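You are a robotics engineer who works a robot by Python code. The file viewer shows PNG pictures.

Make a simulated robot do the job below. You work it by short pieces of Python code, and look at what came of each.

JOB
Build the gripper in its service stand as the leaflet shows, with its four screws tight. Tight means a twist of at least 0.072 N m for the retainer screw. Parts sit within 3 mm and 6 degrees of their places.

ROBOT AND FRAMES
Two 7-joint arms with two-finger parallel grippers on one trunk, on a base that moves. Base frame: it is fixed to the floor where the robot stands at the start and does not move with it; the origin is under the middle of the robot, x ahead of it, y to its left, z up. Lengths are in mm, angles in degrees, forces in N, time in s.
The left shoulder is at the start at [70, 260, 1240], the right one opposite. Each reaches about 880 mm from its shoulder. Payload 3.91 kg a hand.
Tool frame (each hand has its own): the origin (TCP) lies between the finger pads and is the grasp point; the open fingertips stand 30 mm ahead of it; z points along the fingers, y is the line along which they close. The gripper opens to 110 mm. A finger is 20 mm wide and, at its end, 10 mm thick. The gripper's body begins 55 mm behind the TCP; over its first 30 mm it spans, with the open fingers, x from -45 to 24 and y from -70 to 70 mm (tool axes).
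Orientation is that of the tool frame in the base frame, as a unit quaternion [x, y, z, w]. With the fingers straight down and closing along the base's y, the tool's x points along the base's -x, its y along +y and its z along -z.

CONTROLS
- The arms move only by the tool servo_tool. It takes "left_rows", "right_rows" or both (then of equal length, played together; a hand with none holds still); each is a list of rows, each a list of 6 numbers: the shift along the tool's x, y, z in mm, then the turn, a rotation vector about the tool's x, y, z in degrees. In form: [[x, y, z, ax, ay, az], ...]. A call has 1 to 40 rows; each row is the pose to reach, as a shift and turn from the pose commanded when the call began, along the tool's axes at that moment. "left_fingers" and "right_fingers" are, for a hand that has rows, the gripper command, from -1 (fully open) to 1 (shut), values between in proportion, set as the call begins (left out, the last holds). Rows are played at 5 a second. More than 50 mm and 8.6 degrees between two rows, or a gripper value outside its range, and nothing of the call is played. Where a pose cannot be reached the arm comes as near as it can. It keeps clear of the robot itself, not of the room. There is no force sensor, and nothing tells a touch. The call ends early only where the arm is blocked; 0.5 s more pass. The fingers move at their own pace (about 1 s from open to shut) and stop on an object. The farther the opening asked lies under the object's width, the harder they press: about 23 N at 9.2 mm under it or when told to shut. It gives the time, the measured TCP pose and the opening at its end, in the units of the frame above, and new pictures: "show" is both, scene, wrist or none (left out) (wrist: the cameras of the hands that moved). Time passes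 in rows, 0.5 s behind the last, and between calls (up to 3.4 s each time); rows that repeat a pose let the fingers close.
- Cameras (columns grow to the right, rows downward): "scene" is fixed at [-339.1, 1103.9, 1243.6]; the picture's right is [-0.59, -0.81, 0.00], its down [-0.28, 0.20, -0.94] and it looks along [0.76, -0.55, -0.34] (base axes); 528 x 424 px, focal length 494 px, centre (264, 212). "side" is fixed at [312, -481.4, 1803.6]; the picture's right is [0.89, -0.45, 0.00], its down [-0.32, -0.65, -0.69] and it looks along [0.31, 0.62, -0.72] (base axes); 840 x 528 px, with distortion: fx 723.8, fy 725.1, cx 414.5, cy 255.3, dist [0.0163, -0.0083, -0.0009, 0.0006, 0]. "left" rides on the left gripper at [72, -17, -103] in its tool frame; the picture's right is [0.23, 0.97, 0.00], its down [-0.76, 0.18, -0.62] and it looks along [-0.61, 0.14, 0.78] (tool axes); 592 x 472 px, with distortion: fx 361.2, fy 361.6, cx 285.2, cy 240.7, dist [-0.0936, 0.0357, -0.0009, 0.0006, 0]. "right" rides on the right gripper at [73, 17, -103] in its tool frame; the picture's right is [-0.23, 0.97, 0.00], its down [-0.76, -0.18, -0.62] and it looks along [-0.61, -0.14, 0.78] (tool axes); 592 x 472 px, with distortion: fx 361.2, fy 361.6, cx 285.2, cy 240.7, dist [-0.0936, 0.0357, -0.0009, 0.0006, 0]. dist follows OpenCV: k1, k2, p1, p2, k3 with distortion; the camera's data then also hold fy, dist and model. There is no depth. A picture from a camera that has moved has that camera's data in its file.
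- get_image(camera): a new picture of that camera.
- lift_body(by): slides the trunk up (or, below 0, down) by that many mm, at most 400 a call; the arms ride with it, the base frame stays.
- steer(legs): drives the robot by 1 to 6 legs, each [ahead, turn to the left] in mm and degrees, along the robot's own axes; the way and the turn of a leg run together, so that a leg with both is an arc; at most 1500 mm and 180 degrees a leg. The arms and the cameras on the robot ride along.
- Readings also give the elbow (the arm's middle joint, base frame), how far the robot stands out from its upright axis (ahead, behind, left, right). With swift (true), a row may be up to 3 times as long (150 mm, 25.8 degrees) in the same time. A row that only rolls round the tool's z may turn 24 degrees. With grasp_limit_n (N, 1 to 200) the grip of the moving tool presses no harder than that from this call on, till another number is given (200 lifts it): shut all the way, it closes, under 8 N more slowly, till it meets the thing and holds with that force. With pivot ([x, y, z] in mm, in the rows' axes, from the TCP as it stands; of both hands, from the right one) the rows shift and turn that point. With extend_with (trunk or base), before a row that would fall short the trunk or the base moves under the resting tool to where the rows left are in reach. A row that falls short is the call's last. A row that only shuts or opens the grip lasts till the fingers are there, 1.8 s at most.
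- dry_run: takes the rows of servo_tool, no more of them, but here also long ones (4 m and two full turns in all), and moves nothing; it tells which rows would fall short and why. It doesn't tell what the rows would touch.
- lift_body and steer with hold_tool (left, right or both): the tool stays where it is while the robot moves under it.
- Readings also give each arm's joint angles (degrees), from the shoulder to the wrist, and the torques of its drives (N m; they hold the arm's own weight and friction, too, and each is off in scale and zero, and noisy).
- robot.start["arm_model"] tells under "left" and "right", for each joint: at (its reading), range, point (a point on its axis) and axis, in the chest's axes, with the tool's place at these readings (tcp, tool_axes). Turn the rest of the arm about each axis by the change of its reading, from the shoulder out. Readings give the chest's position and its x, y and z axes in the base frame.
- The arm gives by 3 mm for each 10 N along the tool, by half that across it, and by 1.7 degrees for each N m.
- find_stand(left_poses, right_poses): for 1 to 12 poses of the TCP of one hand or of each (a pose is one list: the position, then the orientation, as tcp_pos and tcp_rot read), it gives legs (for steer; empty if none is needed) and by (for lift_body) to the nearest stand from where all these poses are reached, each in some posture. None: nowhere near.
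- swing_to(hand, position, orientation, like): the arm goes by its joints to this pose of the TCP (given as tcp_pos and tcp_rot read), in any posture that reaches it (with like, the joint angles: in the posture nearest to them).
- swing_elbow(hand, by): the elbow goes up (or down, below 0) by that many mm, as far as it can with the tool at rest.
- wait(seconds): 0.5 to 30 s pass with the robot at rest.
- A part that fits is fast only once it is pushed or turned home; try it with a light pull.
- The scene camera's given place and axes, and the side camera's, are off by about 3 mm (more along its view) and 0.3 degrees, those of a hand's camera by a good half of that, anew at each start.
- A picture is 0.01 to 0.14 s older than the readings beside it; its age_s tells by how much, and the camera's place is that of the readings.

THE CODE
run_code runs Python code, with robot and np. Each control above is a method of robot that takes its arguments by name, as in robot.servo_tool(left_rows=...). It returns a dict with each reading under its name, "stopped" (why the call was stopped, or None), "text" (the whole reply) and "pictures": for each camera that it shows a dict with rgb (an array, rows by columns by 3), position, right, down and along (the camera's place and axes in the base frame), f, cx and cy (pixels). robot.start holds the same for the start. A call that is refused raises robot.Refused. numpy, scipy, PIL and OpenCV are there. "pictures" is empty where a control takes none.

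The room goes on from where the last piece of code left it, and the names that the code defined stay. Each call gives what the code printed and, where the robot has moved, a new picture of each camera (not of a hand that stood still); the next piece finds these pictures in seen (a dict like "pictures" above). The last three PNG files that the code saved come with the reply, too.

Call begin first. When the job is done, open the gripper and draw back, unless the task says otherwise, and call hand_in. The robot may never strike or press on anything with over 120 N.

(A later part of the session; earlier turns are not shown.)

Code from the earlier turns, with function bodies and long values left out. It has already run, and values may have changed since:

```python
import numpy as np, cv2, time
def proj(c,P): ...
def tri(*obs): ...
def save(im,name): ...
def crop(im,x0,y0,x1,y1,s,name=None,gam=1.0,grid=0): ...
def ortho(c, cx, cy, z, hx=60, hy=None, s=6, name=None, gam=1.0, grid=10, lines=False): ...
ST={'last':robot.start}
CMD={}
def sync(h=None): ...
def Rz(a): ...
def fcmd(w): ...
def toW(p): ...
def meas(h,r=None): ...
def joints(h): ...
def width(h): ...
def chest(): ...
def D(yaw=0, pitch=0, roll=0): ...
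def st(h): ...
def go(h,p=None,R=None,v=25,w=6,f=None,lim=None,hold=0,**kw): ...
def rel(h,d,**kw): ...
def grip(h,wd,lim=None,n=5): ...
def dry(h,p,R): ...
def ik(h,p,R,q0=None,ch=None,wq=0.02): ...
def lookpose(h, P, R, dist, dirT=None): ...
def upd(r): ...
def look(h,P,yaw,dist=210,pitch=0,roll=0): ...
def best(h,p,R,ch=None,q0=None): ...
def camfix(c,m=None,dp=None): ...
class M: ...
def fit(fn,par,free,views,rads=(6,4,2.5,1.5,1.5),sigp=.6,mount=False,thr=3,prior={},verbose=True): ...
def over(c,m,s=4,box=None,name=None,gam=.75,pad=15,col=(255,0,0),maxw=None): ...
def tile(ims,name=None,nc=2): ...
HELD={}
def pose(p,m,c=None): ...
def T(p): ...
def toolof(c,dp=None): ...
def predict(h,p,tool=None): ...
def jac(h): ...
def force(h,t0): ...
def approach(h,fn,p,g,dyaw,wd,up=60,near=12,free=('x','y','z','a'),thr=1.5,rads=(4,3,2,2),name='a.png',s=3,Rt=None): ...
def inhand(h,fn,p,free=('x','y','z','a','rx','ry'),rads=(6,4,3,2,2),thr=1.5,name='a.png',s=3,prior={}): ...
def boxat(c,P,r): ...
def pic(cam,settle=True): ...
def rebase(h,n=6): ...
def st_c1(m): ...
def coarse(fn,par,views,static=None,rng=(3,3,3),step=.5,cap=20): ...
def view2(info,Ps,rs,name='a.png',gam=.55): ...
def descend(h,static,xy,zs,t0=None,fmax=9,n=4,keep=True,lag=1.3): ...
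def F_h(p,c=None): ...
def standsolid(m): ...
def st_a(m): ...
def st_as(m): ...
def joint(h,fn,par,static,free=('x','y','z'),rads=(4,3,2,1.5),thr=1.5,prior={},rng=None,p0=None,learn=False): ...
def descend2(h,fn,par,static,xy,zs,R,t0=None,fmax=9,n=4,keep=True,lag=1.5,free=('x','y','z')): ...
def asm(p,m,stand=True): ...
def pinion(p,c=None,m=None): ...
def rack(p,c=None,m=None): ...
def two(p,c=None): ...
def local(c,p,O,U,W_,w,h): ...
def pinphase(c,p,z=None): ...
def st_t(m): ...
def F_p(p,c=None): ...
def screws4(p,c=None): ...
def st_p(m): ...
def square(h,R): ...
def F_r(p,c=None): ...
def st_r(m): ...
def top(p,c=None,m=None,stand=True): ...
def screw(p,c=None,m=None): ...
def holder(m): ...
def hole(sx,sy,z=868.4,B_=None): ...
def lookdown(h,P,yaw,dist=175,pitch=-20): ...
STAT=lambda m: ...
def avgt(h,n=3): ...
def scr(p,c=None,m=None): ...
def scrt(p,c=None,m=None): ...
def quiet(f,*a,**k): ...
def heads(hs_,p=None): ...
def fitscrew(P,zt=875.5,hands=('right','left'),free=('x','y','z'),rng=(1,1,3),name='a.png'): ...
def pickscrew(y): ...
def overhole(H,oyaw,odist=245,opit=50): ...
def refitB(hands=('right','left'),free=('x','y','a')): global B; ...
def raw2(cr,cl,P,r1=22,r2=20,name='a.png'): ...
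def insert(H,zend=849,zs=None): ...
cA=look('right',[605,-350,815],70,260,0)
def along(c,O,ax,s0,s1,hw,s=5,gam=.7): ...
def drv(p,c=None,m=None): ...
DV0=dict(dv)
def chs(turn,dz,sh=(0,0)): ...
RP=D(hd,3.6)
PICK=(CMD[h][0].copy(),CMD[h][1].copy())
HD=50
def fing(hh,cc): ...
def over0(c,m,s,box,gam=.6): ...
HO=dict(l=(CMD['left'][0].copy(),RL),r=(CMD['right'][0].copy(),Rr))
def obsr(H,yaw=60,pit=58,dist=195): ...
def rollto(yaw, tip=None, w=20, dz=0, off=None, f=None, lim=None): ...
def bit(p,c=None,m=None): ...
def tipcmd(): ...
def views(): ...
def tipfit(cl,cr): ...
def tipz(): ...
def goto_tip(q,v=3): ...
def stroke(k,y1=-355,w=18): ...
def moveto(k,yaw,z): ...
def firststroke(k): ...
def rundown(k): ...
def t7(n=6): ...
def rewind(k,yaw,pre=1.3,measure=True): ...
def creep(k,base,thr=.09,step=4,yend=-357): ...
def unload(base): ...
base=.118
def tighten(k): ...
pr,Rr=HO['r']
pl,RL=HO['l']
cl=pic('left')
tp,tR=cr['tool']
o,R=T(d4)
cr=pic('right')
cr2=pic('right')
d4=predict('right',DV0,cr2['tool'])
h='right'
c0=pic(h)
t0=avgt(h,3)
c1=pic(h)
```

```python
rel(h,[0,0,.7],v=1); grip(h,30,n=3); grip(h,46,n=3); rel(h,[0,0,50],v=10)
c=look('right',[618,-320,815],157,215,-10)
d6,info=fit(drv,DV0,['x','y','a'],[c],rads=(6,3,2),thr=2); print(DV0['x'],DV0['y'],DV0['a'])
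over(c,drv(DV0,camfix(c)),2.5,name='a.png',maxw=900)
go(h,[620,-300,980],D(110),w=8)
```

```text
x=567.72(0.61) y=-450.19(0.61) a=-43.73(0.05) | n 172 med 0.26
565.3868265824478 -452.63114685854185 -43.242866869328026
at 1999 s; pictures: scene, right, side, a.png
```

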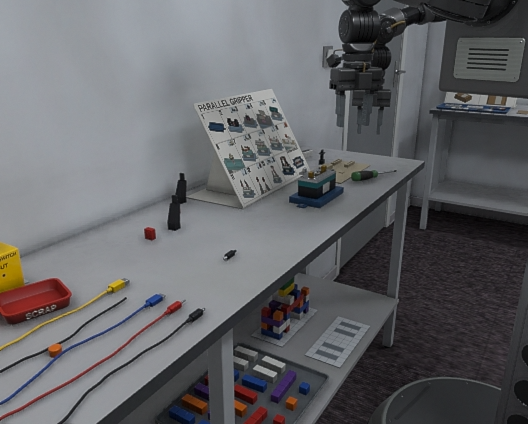

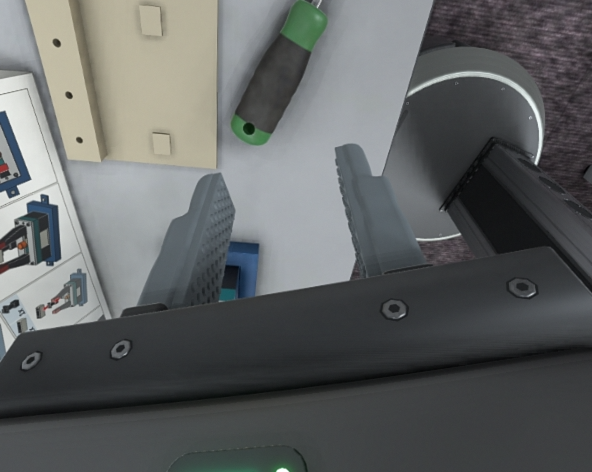

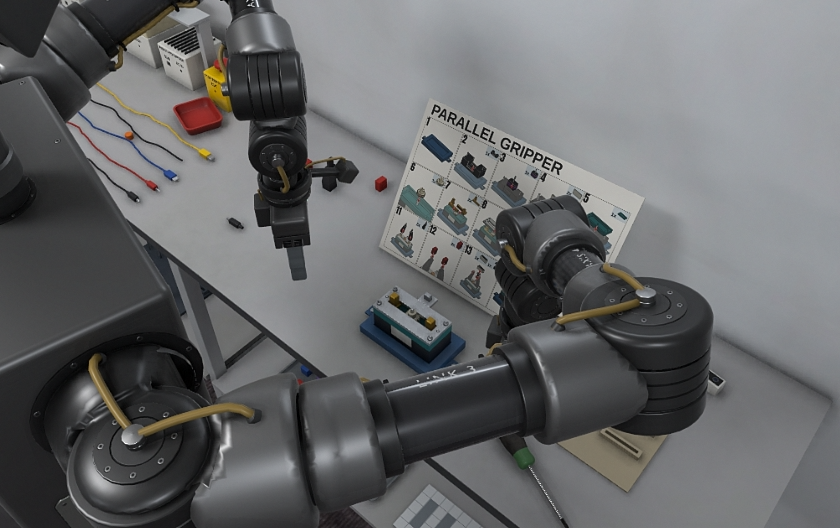

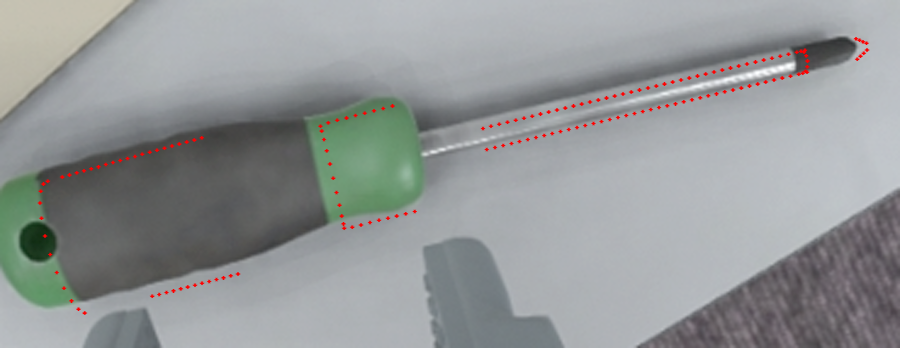

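```python
cp,cR=chest(); print(cp); hd0=np.degrees(np.arctan2(cR[1,0],cR[0,0])); print(hd0)
def chs(hd,z,sh=(0,0)): return (np.array([cp[0]+sh[0],cp[1]+sh[1],z]),Rz(hd))
tg={'cap':[694,780,835],'j1':[857,318,860],'j2':[975,150,860],'t1':[866,398,835],'t2':[926,239,835],'asm':[675,-63,930],'asmR':[675,-104,970]}
for hd,z in[(-14,1150),(-14,1220),(-24,1150),(-24,1220),(-32,1150),(-32,1220)]:
    print(hd,z)
    for k,P in tg.items():
        q,e,el=best('left',P,D(-120),ch=chs(hd,z),q0=[90,30,-115,85,-60,0,0]); print('   ',k,q.round(0),round(e,1),el.round(0))
```

```text
[ 162.93984749    1.95604213 1316.3       ]
-13.52924779862835
-14 1150
    cap [  70.   63. -147.    2.  -43.   70.  -34.] 12.7 [ 537.  515. 1061.]
    j1 [ 101.   42. -124.   66.  -69.   18.    9.] 0.0 [ 638.  392. 1193.]
    j2 [  92.    7. -147.   21.  -54.   49.   18.] 24.1 [ 668.  178. 1136.]
    t1 [  96.   45. -123.   52.  -69.   21.   -6.] 0.0 [ 633.  407. 1163.]
    t2 [  93.   18. -140.   31.  -62.   42.    7.] 0.0 [ 673.  243. 1144.]
    asm [ 113.    5. -118.   97.  -62.   20.   75.] 0.0 [ 639.  158. 1286.]
    asmR [ 118.   -1. -118.   90.  -62.   28.   75.] 0.0 [ 617.  123. 1312.]
-14 1220
    cap [  56.   63. -147.    4.   -5.   69.    1.] 8.6 [ 509.  524. 1096.]
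    j1 [  90.   41. -117.   60.  -66.   14.    6.] 0.0 [ 643.  385. 1208.]
    j2 [  84.    7. -147.   18.  -46.   47.   22.] 28.1 [ 663.  177. 1158.]
    t1 [  85.   42. -116.   43.  -66.   18.  -10.] 0.0 [ 638.  391. 1179.]
    t2 [  84.   15. -147.   24.  -50.   47.   14.] 0.0 [ 668.  229. 1157.]
    asm [ 104.    5. -118.   95.  -62.   12.   73.] 0.0 [ 656.  152. 1296.]
    asmR [ 108.   -1. -118.   89.  -62.   19.   74.] 0.0 [ 638.  117. 1326.]
-24 1150
    cap [  60.   78. -144.    9.  -23.   73.  -18.] 0.0 [ 547.  517. 1079.]
    j1 [ 105.   60. -123.   77.  -72.   12.   11.] 0.0 [ 650.  416. 1189.]
    j2 [  93.   19. -147.   23.  -62.   51.   11.] 2.0 [ 709.  161. 1141.]
    t1 [  99.   64. -120.   64.  -72.   13.   -5.] 0.0 [ 639.  434. 1164.]
    t2 [  96.   42. -123.   52.  -69.   21.    7.] 0.0 [ 701.  301. 1164.]
    asm [ 115.   18. -120.  109.  -62.   15.   83.] 0.0 [ 681.  157. 1290.]
    asmR [ 119.   12. -119.  103.  -62.   23.   83.] 0.0 [ 661.  124. 1319.]
-24 1220
    cap [  36.   76. -126.   10.    0.   66.    2.] 7.3 [ 528.  519. 1114.]
    j1 [  91.   60. -114.   73.  -68.    7.    8.] 0.0 [ 656.  410. 1210.]
    j2 [  85.   18. -147.   20.  -53.   50.   17.] 4.3 [ 704.  159. 1162.]
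    t1 [  84.   62. -110.   58.  -66.   11.   -7.] 0.0 [ 646.  423. 1187.]
    t2 [  85.   39. -116.   43.  -66.   18.    3.] 0.0 [ 703.  284. 1179.]
    asm [ 105.   18. -120.  107.  -62.    7.   81.] 0.0 [ 698.  148. 1300.]
    asmR [ 110.   12. -119.  102.  -62.   14.   82.] 0.0 [ 682.  114. 1333.]
-32 1150
    cap [  58.   93. -147.   26.   -4.   63.   -4.] 6.3 [ 548.  515. 1129.]
    j1 [ 108.   75. -120.   83.  -78.    6.    9.] 0.0 [ 653.  426. 1173.]
    j2 [  97.   38. -130.   41.  -70.   30.    8.] 0.0 [ 739.  202. 1171.]
    t1 [  98.   79. -112.   69.  -77.    7.   -7.] 0.0 [ 640.  442. 1152.]
    t2 [  98.   57. -121.   63.  -71.   14.    9.] 0.0 [ 713.  324. 1167.]
    asm [ 116.   29. -121.  118.  -64.   12.   88.] 0.0 [ 712.  153. 1288.]
    asmR [ 121.   23. -120.  112.  -63.   20.   88.] 0.0 [ 693.  122. 1320.]
-32 1220
    cap [  48.   90. -147.   36.    9.   48.    9.] 27.0 [ 556.  510. 1191.]
    j1 [  88.   74. -108.   79.  -70.    3.    7.] 0.0 [ 659.  418. 1205.]
    j2 [  87.   36. -127.   33.  -65.   30.    7.] 0.0 [ 738.  185. 1187.]
    t1 [  77.   76. -102.   65.  -67.    7.   -8.] 0.0 [ 648.  430. 1188.]
    t2 [  85.   56. -112.   57.  -66.   11.    6.] 0.0 [ 716.  312. 1187.]
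    asm [ 106.   29. -121.  115.  -64.    3.   86.] 0.0 [ 729.  142. 1299.]
    asmR [ 111.   23. -120.  111.  -63.   10.   87.] 0.0 [ 714.  109. 1334.]
at 1999 s; pictures: none, as the robot has not moved
```

```python
st('left'); st('right')
for hd,z,sh in[(-25,1180,(15,130)),(-32,1180,(15,110)),(-32,1180,(25,80))]:
    print(hd,z,sh)
    for k,P in tg.items():
        q,e,el=best('left',P,D(-120),ch=chs(hd,z,sh),q0=[90,30,-115,85,-60,0,0]); print('   ',k,q.round(0),round(e,1),el.round(0))
    R=D(50,50); q,e,el=best('right',lookpose('right',np.array([675,-63,890]),R,215),R,ch=chs(hd,z,sh),q0=[60,30,-100,110,-20,0,60]); print('    obs',q.round(0),round(e,1),el.round(0))
print(ST['last']['stands out'],ST['last']['robot x, y, heading'])
cs_=pic('scene'); save(cs_['rgb'],'a.png')
```

```text
left p [ 539.3   40.3 1062.2] ypr [140.2  -0.1  -0.1] w 55.8 | err [-0.7  0.3  2.2] [ 0.  -0.2  0.2] q [ 109.   14. -112.  136.  -66.    1.    2.] stop None
right p [ 619.9 -299.6  978.7] ypr [109.8   0.   -0.1] w 45.2 | err [-0.1  0.4 -1.3] [ 0.1 -0.1 -0.2] q [  93.   24. -111.   99.  -70.   -0.   41.] stop None
-25 1180 (15, 130)
    cap [  2. 104. -59.  73. -37.  27. -16.] 0.0 [ 522.  671. 1244.]
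    j1 [ 100.   51. -120.   86.  -68.    8.   30.] 0.0 [ 703.  477. 1209.]
    j2 [  90.    9. -147.   22.  -57.   50.   26.] 5.8 [ 709.  216. 1151.]
    t1 [  95.   58. -116.   80.  -68.    6.   17.] 0.0 [ 683.  522. 1184.]
    t2 [  92.   32. -120.   55.  -67.   18.   22.] 0.0 [ 730.  356. 1177.]
    asm [ 108.    0. -118.   88.  -62.   19.   83.] 0.0 [ 670.  162. 1285.]
    asmR [ 112.   -6. -119.   78.  -63.   28.   80.] 0.0 [ 641.  129. 1308.]
    obs [ 76.  36. -81. 114. -45.  -9.  84.] 0.0 [ 334. -446. 1107.]
-32 1180 (15, 110)
    cap [  2. 106. -87.  70.  -6.  36.  -1.] 0.0 [ 572.  611. 1256.]
    j1 [ 101.   66. -119.   92.  -71.    4.   28.] 0.0 [ 705.  482. 1200.]
    j2 [  93.   27. -128.   38.  -67.   30.   18.] 0.0 [ 750.  237. 1179.]
    t1 [  93.   73. -112.   84.  -71.    3.   13.] 0.0 [ 680.  521. 1176.]
    t2 [  94.   48. -118.   67.  -67.   12.   23.] 0.0 [ 747.  372. 1183.]
    asm [ 110.   13. -119.  101.  -62.   14.   89.] 0.0 [ 708.  153. 1293.]
    asmR [ 114.    7. -120.   93.  -62.   22.   88.] 0.0 [ 683.  124. 1320.]
    obs [ 78.  24. -83. 108. -44.  -7.  83.] 0.0 [ 328. -440. 1109.]
-32 1180 (25, 80)
    cap [ -3. 104. -92.  63.   7.  40.   6.] 0.0 [ 586.  582. 1239.]
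    j1 [ 101.   70. -117.   94.  -73.    3.   25.] 0.0 [ 699.  478. 1195.]
    j2 [  94.   34. -124.   48.  -68.   23.   19.] 0.0 [ 764.  253. 1188.]
    t1 [  91.   77. -109.   85.  -72.    2.   10.] 0.0 [ 673.  512. 1172.]
    t2 [  94.   53. -117.   72.  -68.   10.   22.] 0.0 [ 749.  374. 1183.]
    asm [ 111.   16. -119.  109.  -62.   12.   92.] 0.0 [ 726.  147. 1296.]
    asmR [ 115.   11. -119.  102.  -62.   19.   91.] 0.0 [ 703.  118. 1326.]
    obs [ 78.  22. -84. 111. -45. -12.  87.] 0.0 [ 350. -460. 1106.]
[575.0, 284.0, 407.0, 462.0] [149.6, 62.9, 9.0]
at 1999 s; pictures: a.png
```

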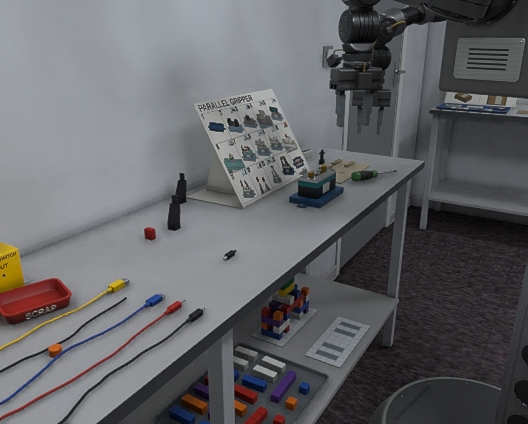

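```python
go('right',[560,-250,1000],D(90),w=8,f=fcmd(60)); go('left',[560,120,1020],D(-140),w=8)
r=upd(robot.steer(legs=[[-200,0],[0,31.5],[218,0],[0,-50]])); sync(); print(r['stopped']); cp,cR=chest(); print(cp,np.degrees(np.arctan2(cR[1,0],cR[0,0]))); st('left'); st('right')
```

```text
None
[ 172.29605314  113.61584428 1317.2       ] -33.13122960777528
left p [ 585.    91.  1022.6] ypr [-159.7   -0.     0.3] w 55.8 | err [0. 0. 0.] [0. 0. 0.] q [ 105.   28. -120.  139.  -65.   -8.   70.] stop None
right p [ 462.  -255.1  998. ] ypr [70.4  0.1 -0.1] w 59.7 | err [0. 0. 0.] [0. 0. 0.] q [  95.   22. -110.  116.  -72.   -3.   79.] stop None
at 2010 s; pictures: scene, right, left, side
```

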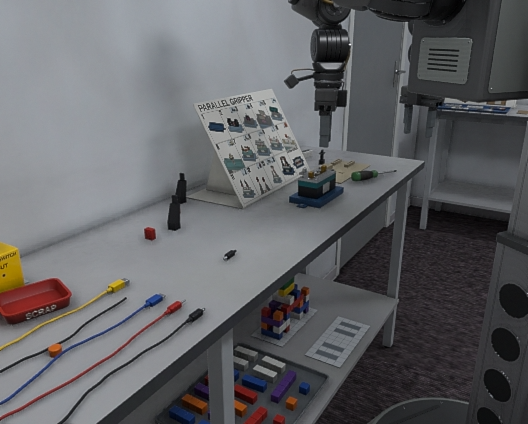

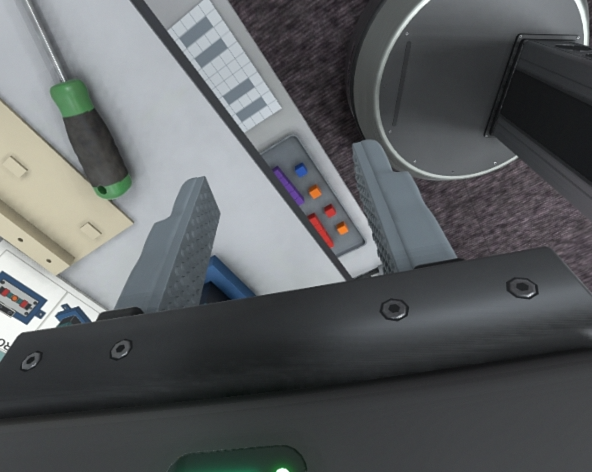

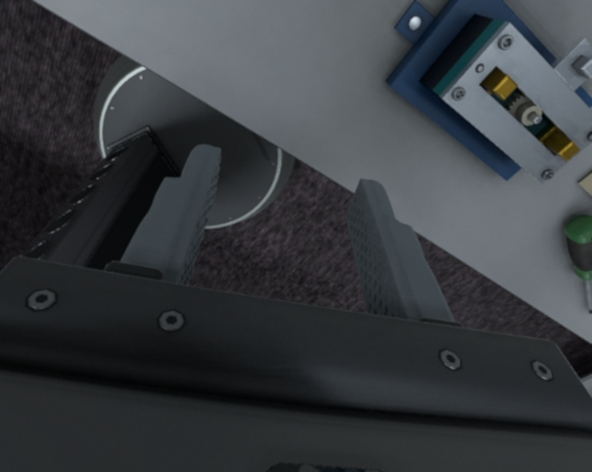

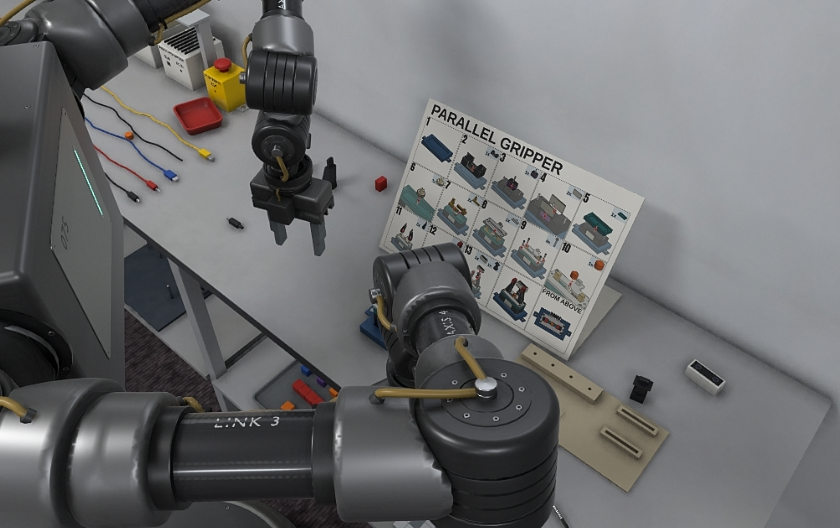

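```python
go('left',[700,250,980],D(-140),w=8)
r=upd(robot.lift_body(by=-100,hold_tool='both')); sync(); print(r['stopped'],chest()[0]); st('left'); st('right')
for P in([720,400,970],[700,550,960],[690,680,950]):
    go('left',P,D(-130),w=8); st('left')
cA=look('left',[694,780,810],-130,235,0); st('left'); print(chest()[0])
save(cA['rgb'],'a.png')
```

```text
None [ 171.7681806   112.85996693 1226.1       ]
left p [700.  250.6 979.5] ypr [-140.3   -0.     0. ] w 55.8 | err [0. 0. 0.] [0. 0. 0.] q [ 116.   66. -120.  134.  -79.    3.   48.] stop None
right p [ 461.9 -255.3  998.3] ypr [70.4 -0.  -0.2] w 59.7 | err [0. 0. 0.] [0. 0. 0.] q [ 106.   23. -104.  120.  -76.    8.   83.] stop None
DRY left hand would fall short: row 7, 8, 9 (row 7: joint 3, 5 at its end (1 is at the shoulder); short by 22.0 mm and 1.0 degrees; another posture of the arm reaches the last pose; with extend_with the robot looks for a place from which the rows are in reach)
Traceback (most recent call last):
  File "code161", line 4, in <module>
    go('left',P,D(-130),w=8); st('left')
    ~~^^^^^^^^^^^^^^^^^^^^^^
RuntimeError: dry
at 2015 s; pictures: scene, left, side
```

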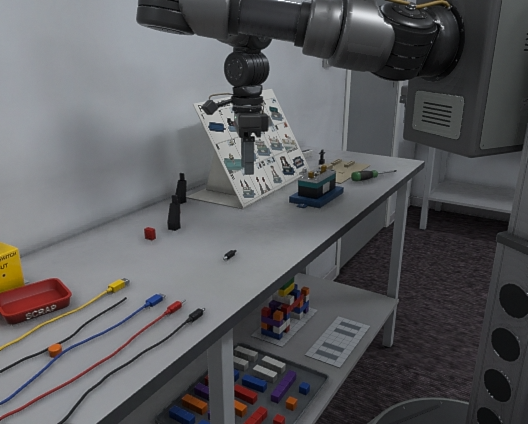

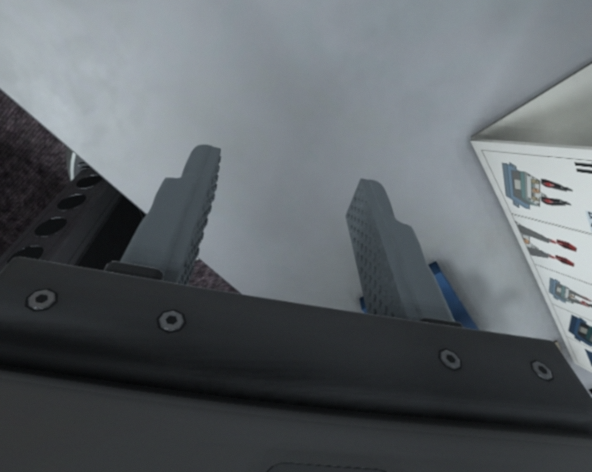

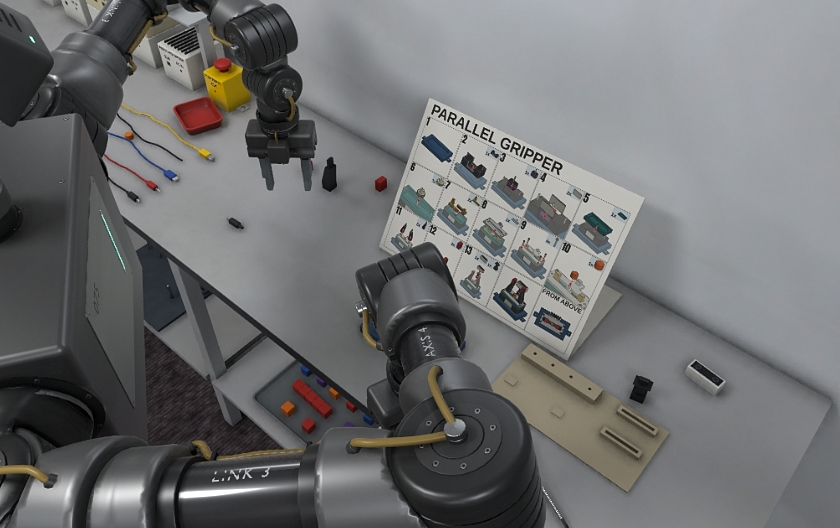

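```python
print(toW(ST['last']['right_elbow']),toW(ST['last']['left_elbow']))
go('left',[730,200,960],D(-150),w=8)
r=upd(robot.steer(legs=[[0,35]])); sync(); cp,cR=chest(); print(r['stopped'],cp,np.degrees(np.arctan2(cR[1,0],cR[0,0]))); st('left'); st('right')
for yaw in(-90,-130,-170):
    R=D(yaw); p=lookpose('left',np.array([694,780,810.]),R,225); print(yaw,p.round(0),dry('left',p,R)[:200]); print('   ',ik('left',[694,780,835],R))
```

```text
[ 313.43524139 -433.5542751  1317.4       ] [ 699.66991132  482.26535766 1289.8       ]
None [ 171.67572599  112.89807396 1225.5       ] 1.6788372348248428
left p [580.8 505.6 958.2] ypr [-114.7    0.1    0.1] w 55.8 | err [0. 0. 0.] [0. 0. 0.] q [ 112.   57. -122.  124.  -73.    2.   38.] stop None
right p [620.7 -25.6 999.4] ypr [105.1   0.1  -0.1] w 59.7 | err [0. 0. 0.] [0. 0. 0.] q [ 106.   23. -104.  120.  -76.    8.   83.] stop None
-90 [688. 784. 918.] every row is in reach
    (array([  90.04302035,   46.20605491, -146.        ,   43.2480383 ,  -44.61617277,   37.12059166,   11.35063507]), np.float64(0.05062833095728324))
-130 [692. 787. 918.] every row is in reach
    (array([  90.04850747,   46.21310934, -146.        ,   43.26189956,  -44.61362495,   37.11090806,  -28.64534423]), np.float64(0.05681871110843889))
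-170 [697. 786. 918.] every row is in reach
    (array([  90.04939025,   46.21668521, -146.        ,   43.26439785,  -44.61148625,   37.10827406,  -68.64445163]), np.float64(0.06350269953658941))
at 2019 s; pictures: scene, right, left, side
```

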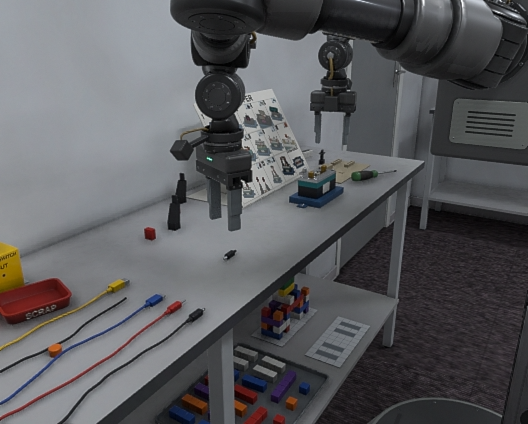

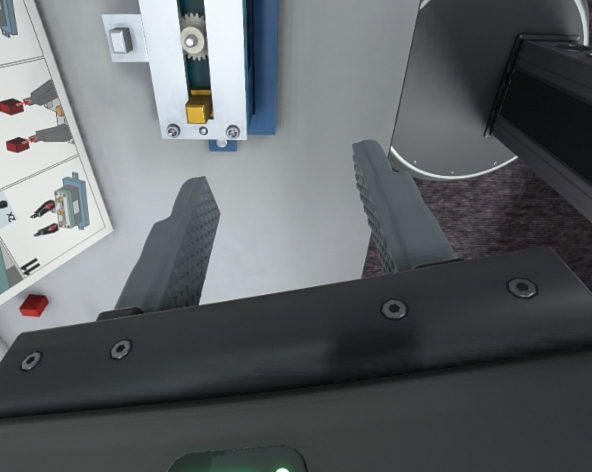

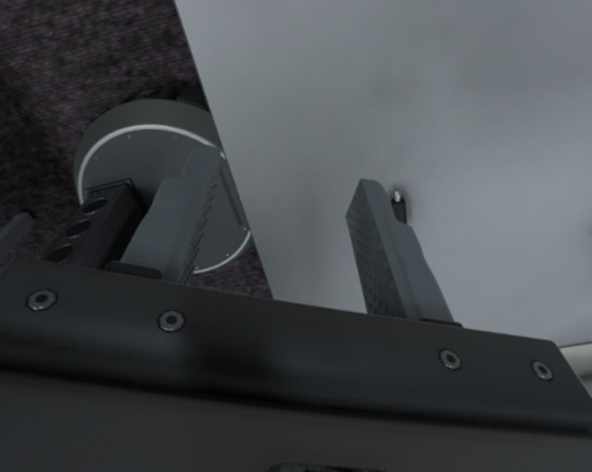

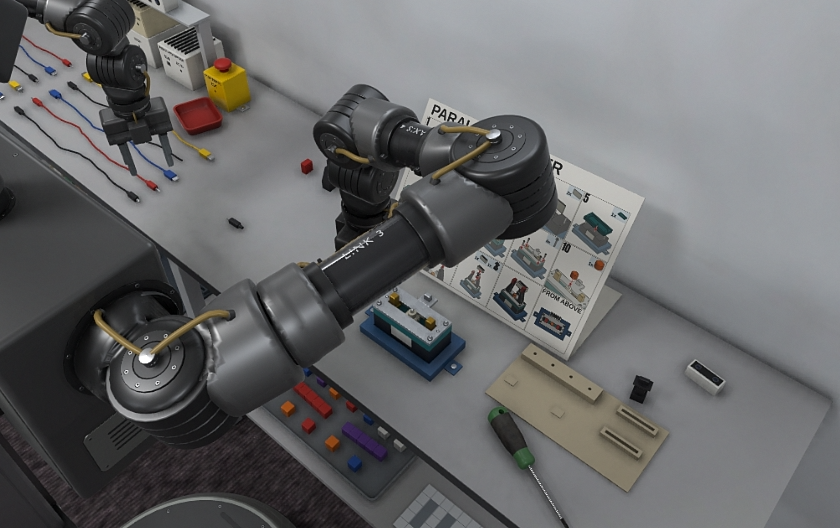

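```python
CV=[look('left',[694,780,810],-110,205,0)]; st('left')
CV.append(look('left',[694,780,810],-30,200,15)); st('left')
tile([CV[0]['rgb'],CV[1]['rgb']]+[crop(c,*boxat(camfix(c),[694,780,810],48),6,gam=.6) for c in CV],'a.png')
```

```text
left p [690.5 777.5 899. ] ypr [-110.3   -0.    -0.2] w 55.8 | err [ 0.9 -1.4 -0. ] [ 0.1  0.2 -0.3] q [  97.   51. -131.   46.  -66.   27.  -23.] stop None
left p [676.5 784.4 894.8] ypr [-30.2  15.2   0.2] w 55.8 | err [-0.5 -1.7  2.2] [ 0.1 -0.3 -0.1] q [ 85.  66. -99.  54. -67.  16.  49.] stop None
at 2026 s; pictures: scene, left, side, a.png
```

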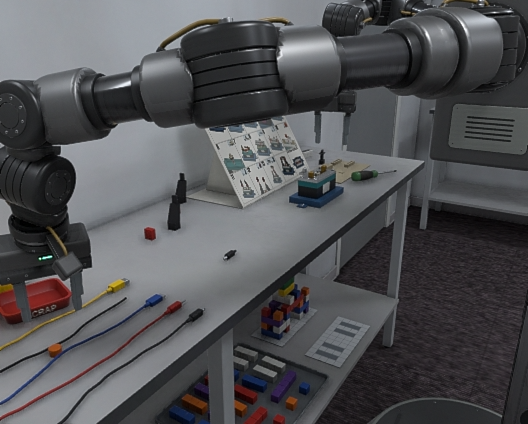

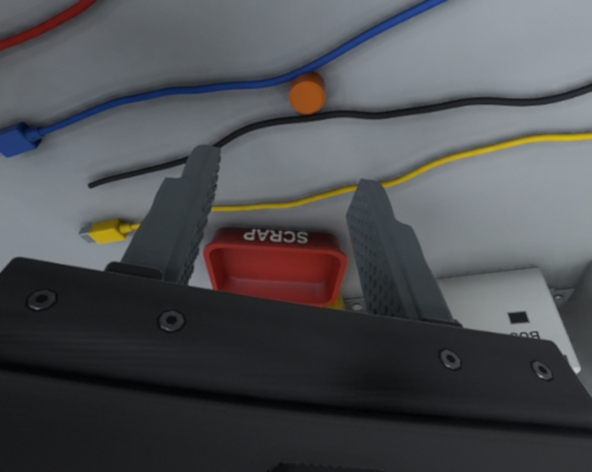

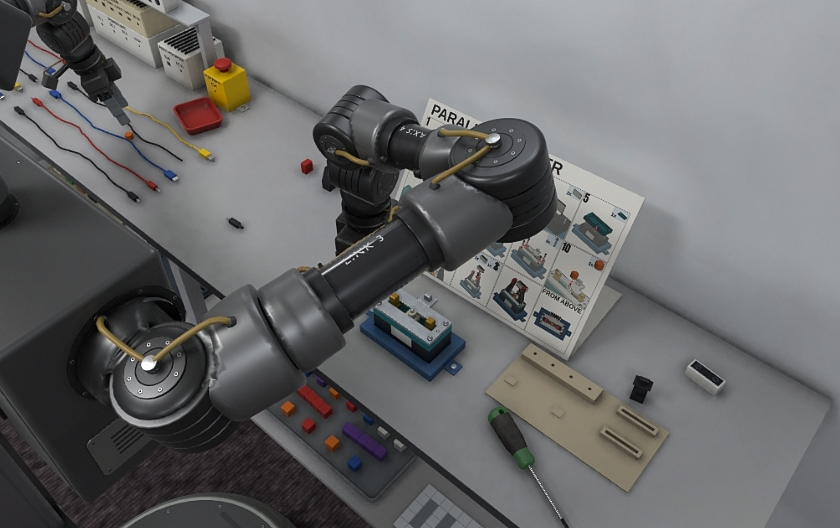

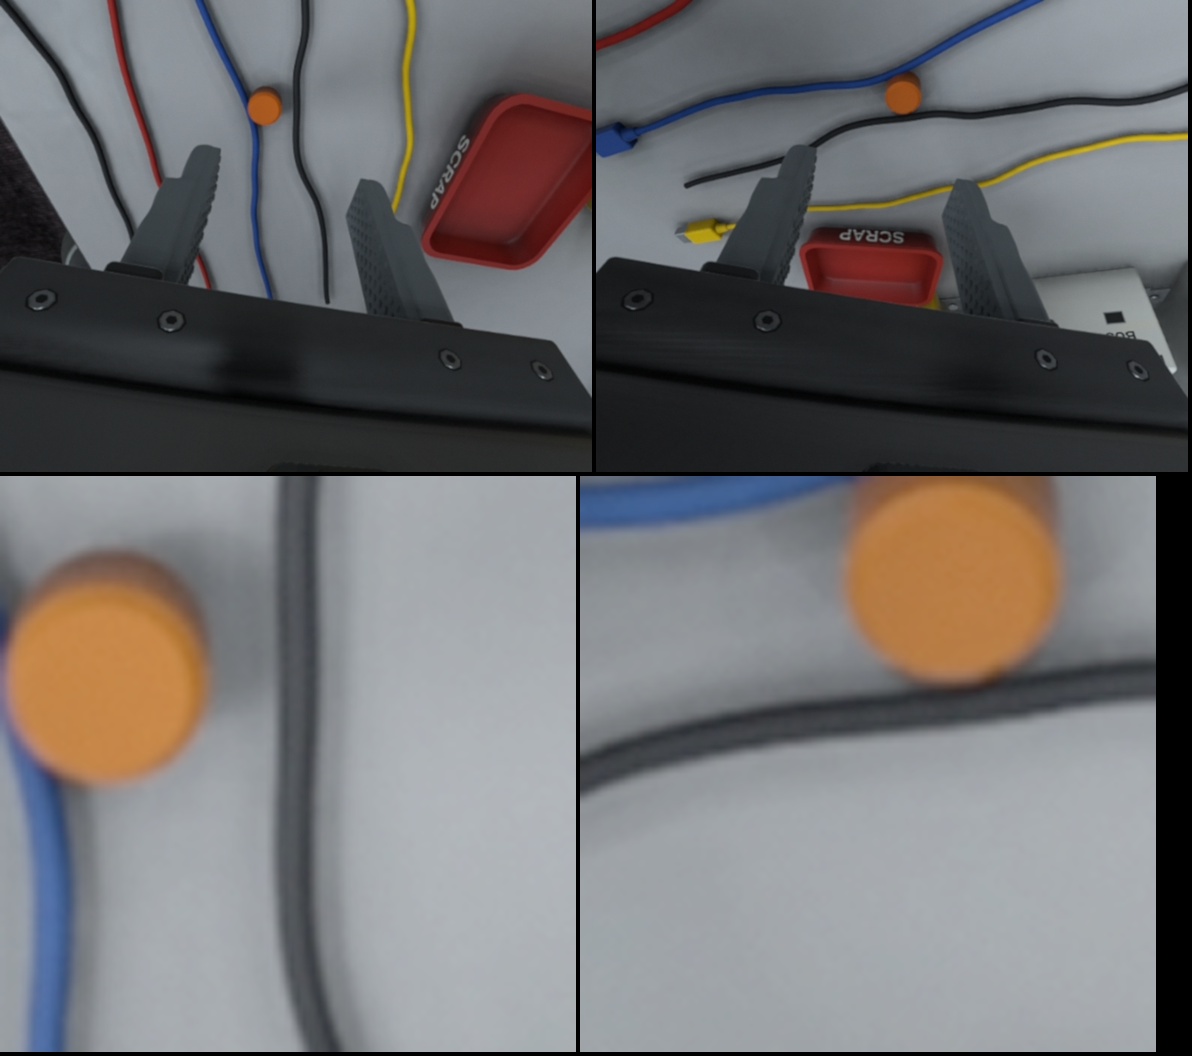

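```python
def capm(p,c=None,m=None):
    m=m or M(); pose(p,m)
    m.cyl(0,0,p['r'],0,p['h']-p['ch'],n=40,top=True,bottom=True,ns=8); m.circ(0,0,p['r']-p['ch'],p['h'],30) if p.get('inner') else None
    return m
C=[camfix(c) for c in CV]; Pt,e=tri((C[0],(264.5,107)),(C[1],(903-596,96.5))); print(Pt,e)
cap=dict(x=Pt[0],y=Pt[1],z=800,a=0,r=9,h=Pt[2]-800,ch=1.2)
cap,info=fit(capm,cap,['x','y','r','h'],CV,rads=(4,3,2,1.5),thr=2)
tile([over(c,capm(cap),8,gam=.7,pad=10) for c in info['cams']]+[ortho(C[0],cap['x'],cap['y'],802,hx=45,s=6,gam=.7)],'a.png',nc=3)
```

```text
[678.28003699 790.92668735 809.25867948] [1.7074934835587388, 1.7927656742304292]
x=678.10(0.46) y=790.77(0.45) r=8.91(0.07) h=11.82(0.46) | n 146 med 0.21
at 2026 s; pictures: a.png
```

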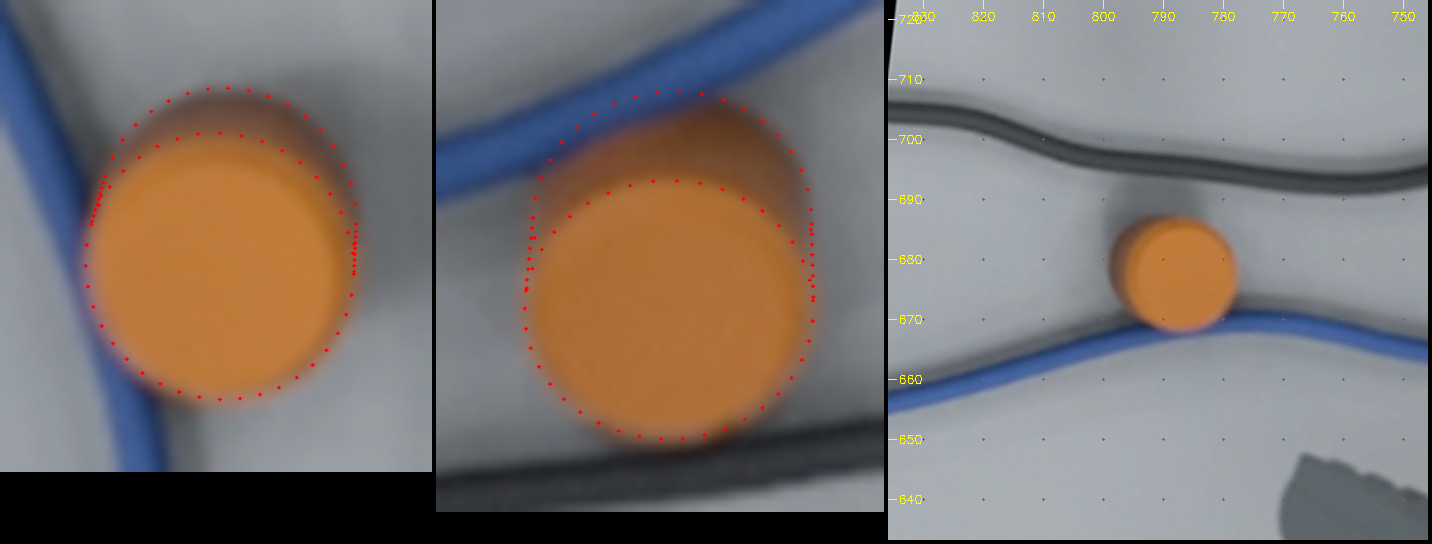

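```python
h='left'
p2,d=approach(h,capm,cap,[0,0,36],-175,32,up=45,near=14,free=('x','y'),rads=(5,3,2,1.5),s=6)
c=pic(h); print(meas(h)[0],c['tool'][0],CMD[h][0],joints(h))
```

```text
left p [677.5 786.6 850.9] ypr [-175.   -0.    0.] w 32.2 | err [-0.6 -4.2  0.9] [-0.  0.  0.] q [  88.   51. -125.   41.  -63.   26.  -90.] stop None
x=678.40(0.67) y=789.80(0.61) | n 56 med 0.49
to go [  0.43   1.66 -14.35]
[677.63215211 786.73687877 851.1       ] [677.89301222 788.19003009 850.5531015 ] [678.09922411 790.76977922 850.        ] [  87.6   51.2 -124.9   40.8  -62.9   25.9  -90.3]
at 2033 s; pictures: scene, left, side, a.png
```

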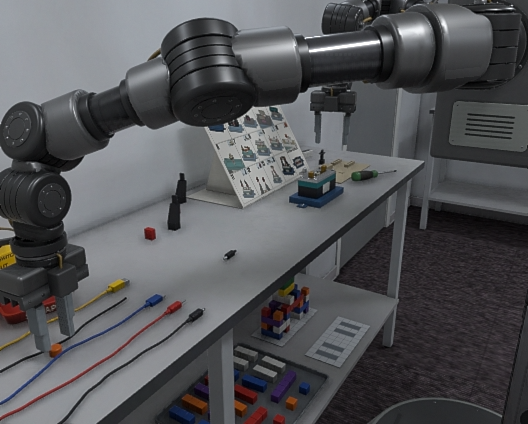

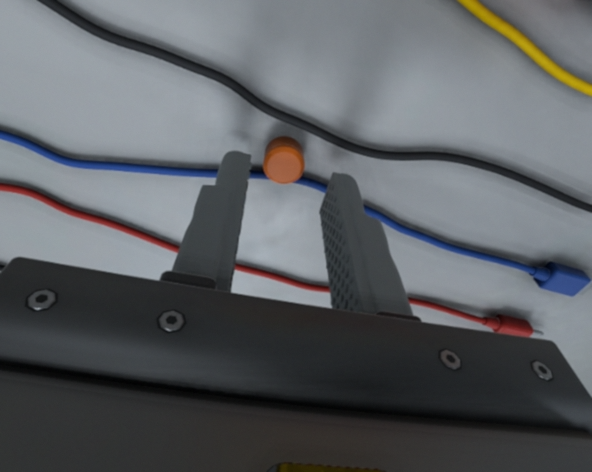

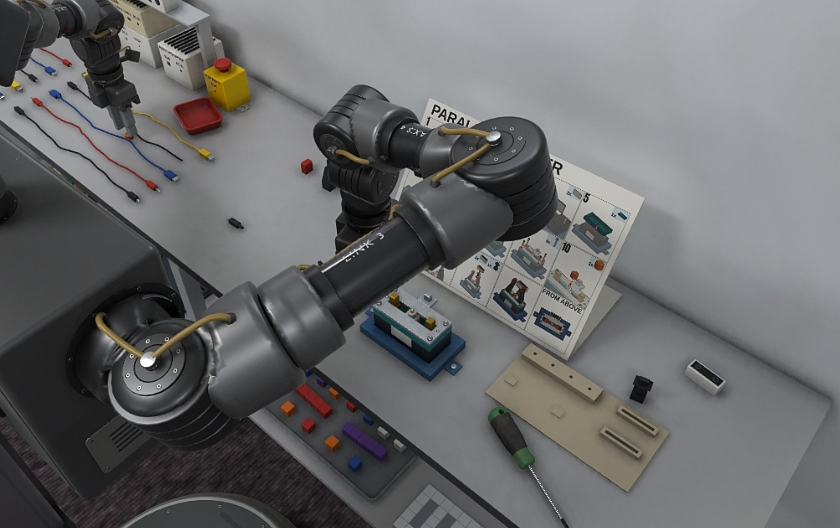

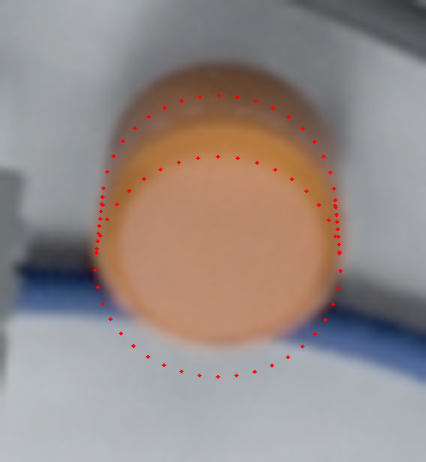

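```python
CV.append(c); C=[camfix(v) for v in CV]
p3=coarse(capm,cap,[c],None,(5,3,0)); p3,info=fit(capm,p3,['x','y','h','r'],[c],rads=(2,1.5),thr=2,sigp=.01); 
cen=[proj(info['cams'][0],[p3['x'],p3['y'],800+p3['h']])[0]]
print(tri((C[0],(264.3,106.3)),(C[1],(903-596+.7,96.5)),(C[2],cen[0])))
cap2=dict(cap,x=679.5,z=797,ch=1.8)
cap2,info=fit(capm,cap2,['x','y','z','r','h'],CV,rads=(4,3,2,1.5),thr=2,sigp=.8); print(info['dp'])
tile([over(c_,capm(cap2),8,gam=.7,pad=10) for c_ in info['cams']],'a.png',nc=3)
```

```text
coarse [ 2.5 -0.5  0. ]
x=680.85(0.19) y=790.36(0.10) h=12.16(0.46) r=8.86(0.08) | n 76 med 0.15
(array([678.66144143, 790.6138682 , 808.25740539]), [1.1783619823135405, 2.666612913616724, 2.034776264409345])
x=678.95(0.49) y=790.18(0.52) z=797.65(1.26) r=9.01(0.07) h=12.77(0.37) | n 222 med 0.19
[[ 0.92240124  0.87431871 -0.41596606]
 [-0.2038324  -1.05863324  0.25961471]
 [-0.71836169  0.18446006  0.1561768 ]]
at 2033 s; pictures: a.png
```

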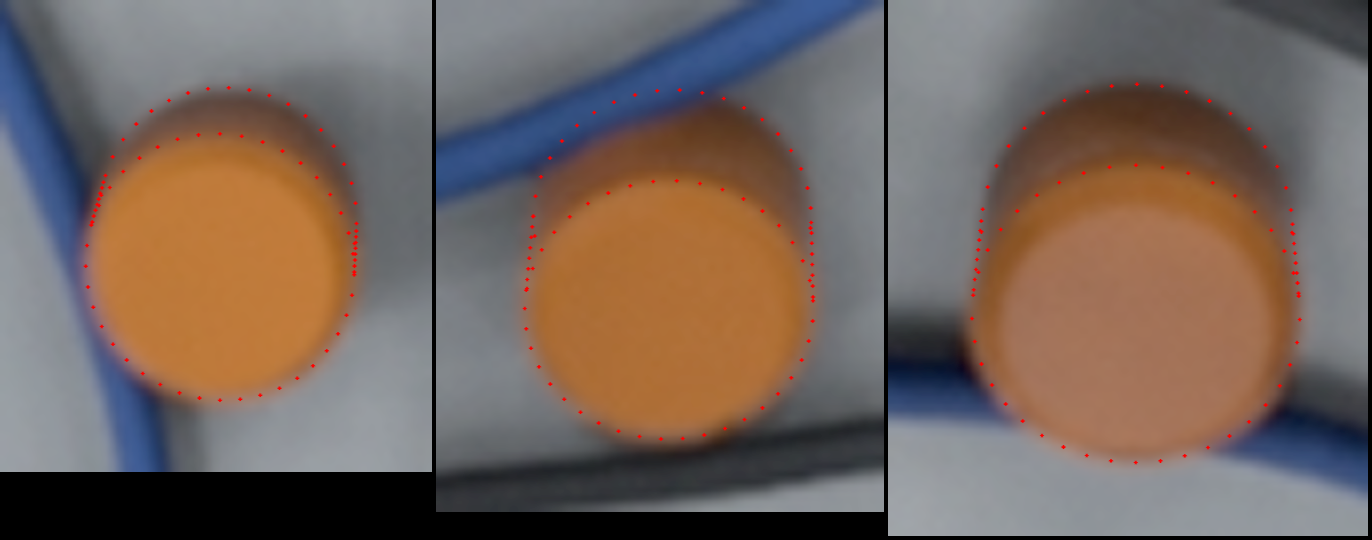

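```python
cap=cap2
o=T(cap)[0]; d=o+[0,0,41.5]-toolof(c,info['dp'][2])[0]; print(d); rel(h,d,v=4)
c=pic(h); CV.append(c); cap,info=fit(capm,cap,['x','y','z','r','h'],CV,rads=(4,3,2,1.5),thr=2,sigp=.8); print(info['dp'])
print('rel',T(cap)[0]-toolof(c,info['dp'][3])[0],meas(h)[0])
cs_=pic('scene'); m=capm(cap); 
tile([over(info['cams'][3],capm(cap),6,gam=.7,pad=25),crop(cs_,*boxat(camfix(cs_),T(cap)[0]+[0,0,15],30),10,gam=.6)],'a.png')
```

```text
[  1.77210102   1.80686106 -11.55704663]
x=678.94(0.45) y=790.19(0.45) z=797.66(1.08) r=9.01(0.06) h=12.88(0.29) | n 295 med 0.17
[[ 0.91172265  0.86494642 -0.37767065]
 [-0.17654273 -1.05347197  0.2973088 ]
 [-0.72931805  0.1900892   0.23575777]
 [-0.00578797 -0.00154807 -0.15539803]]
rel [  0.48693379  -1.12846297 -42.1802941 ] [678.96589843 789.97278989 840.4       ]
at 2035 s; pictures: scene, left, side, a.png
```

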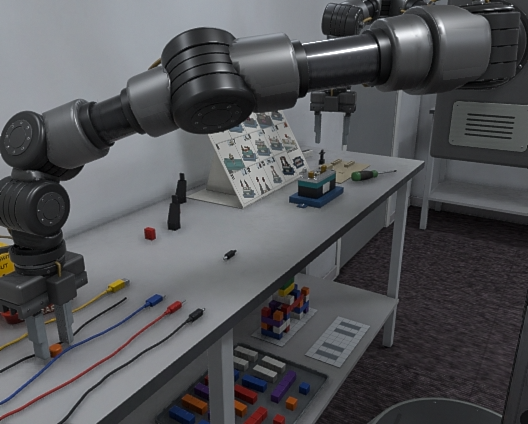

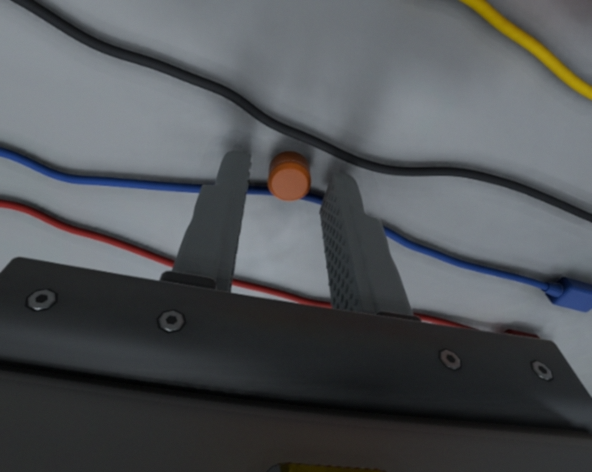

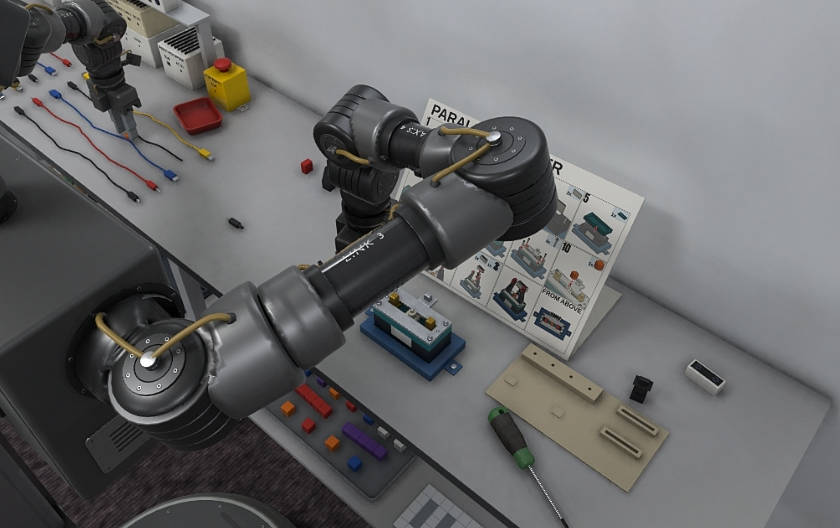

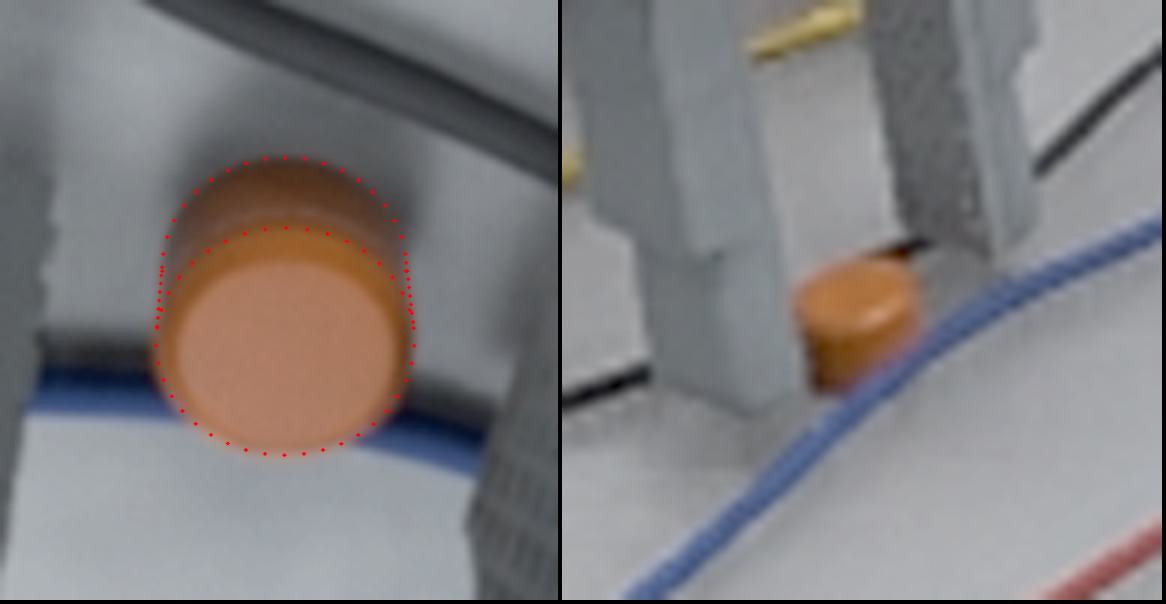

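```python
cc=dict(cs_); cc['hands']={'left':(toolof(c,info['dp'][3]),width('left'))}
bx=np.array(boxat(camfix(cs_),T(cap)[0]+[0,0,15],30)).astype(int)
def fm(p,c=None):
    m=M(); (tp,tR),w=cc['hands']['left']; m.at(tp+[p['x'],p['y'],p['z']],tR)
    for sg in(1,-1): m.box(-10,10,sg*w/2,sg*(w/2+10),8,30,n=10)
    return m
cn=dict(cs_); cn['hands']={}; cn.pop('tool',None)
pf,i1=fit(fm,dict(x=0,y=0,z=0),['y','z'],[cn],rads=(3,2,1.5),thr=2,sigp=.01)
pc,i2=fit(capm,cap,['y','z'],[cn],rads=(3,2,1.5),thr=2,sigp=.01); print(pc['y']-cap['y'],pc['z']-cap['z'])
tile([over(cn,fm(pf),10,box=bx,gam=.6),over(cn,capm(pc),10,box=bx,gam=.6)],'a.png')
```

```text
y=2.16(0.37) z=-0.49(0.39) | n 101 med 0.53
y=791.69(0.38) z=799.07(0.51) | n 63 med 0.60
1.5029516467608346 1.4146519878956951
at 2035 s; pictures: a.png
```

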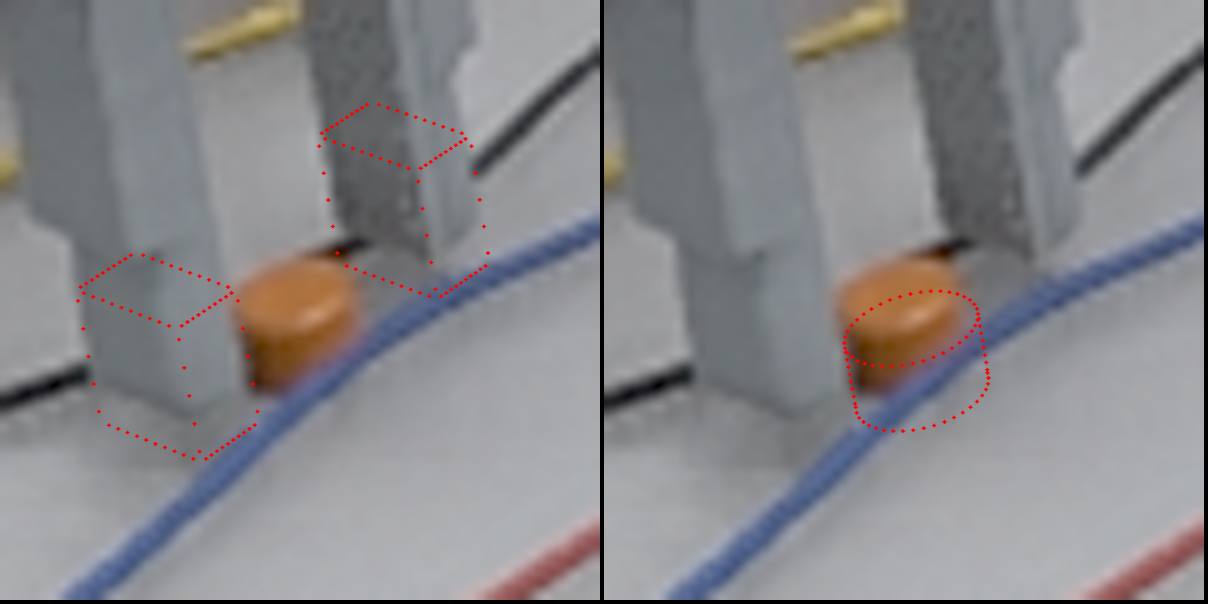

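```python
rel(h,[.6,-1.0,-6],v=2); c=pic(h)
p3,info=fit(capm,cap,['x','y'],[c],rads=(4,3,2,1.5),thr=2,sigp=.01); print('rel',T(p3)[0]-c['tool'][0])
grip(h,22,n=3); grip(h,0,n=5); print(width(h)); c1=pic(h)
rel(h,[0,0,8],v=3); rel(h,[0,0,60],v=15); print(width(h))
HELD[h]=(np.array([0,0,36.2]),CMD[h][1].T); c2=pic(h)
p4=inhand(h,capm,predict(h,cap,c2['tool']),free=('x','y'),s=6,name='b.png')
tile([crop(v,180,100,400,250,2.7,gam=.6) for v in (c,c1,c2)],'a.png')
```

```text
x=678.41(0.09) y=789.86(0.08) | n 74 med 0.17
rel [ -1.03183391  -0.15724985 -36.68304857]
16.6
16.6
x=678.92(0.11) y=790.82(0.17) | n 36 med 0.15
held [-1.29  0.45 36.2 ]
at 2044 s; pictures: scene, left, side, b.png, a.png
```

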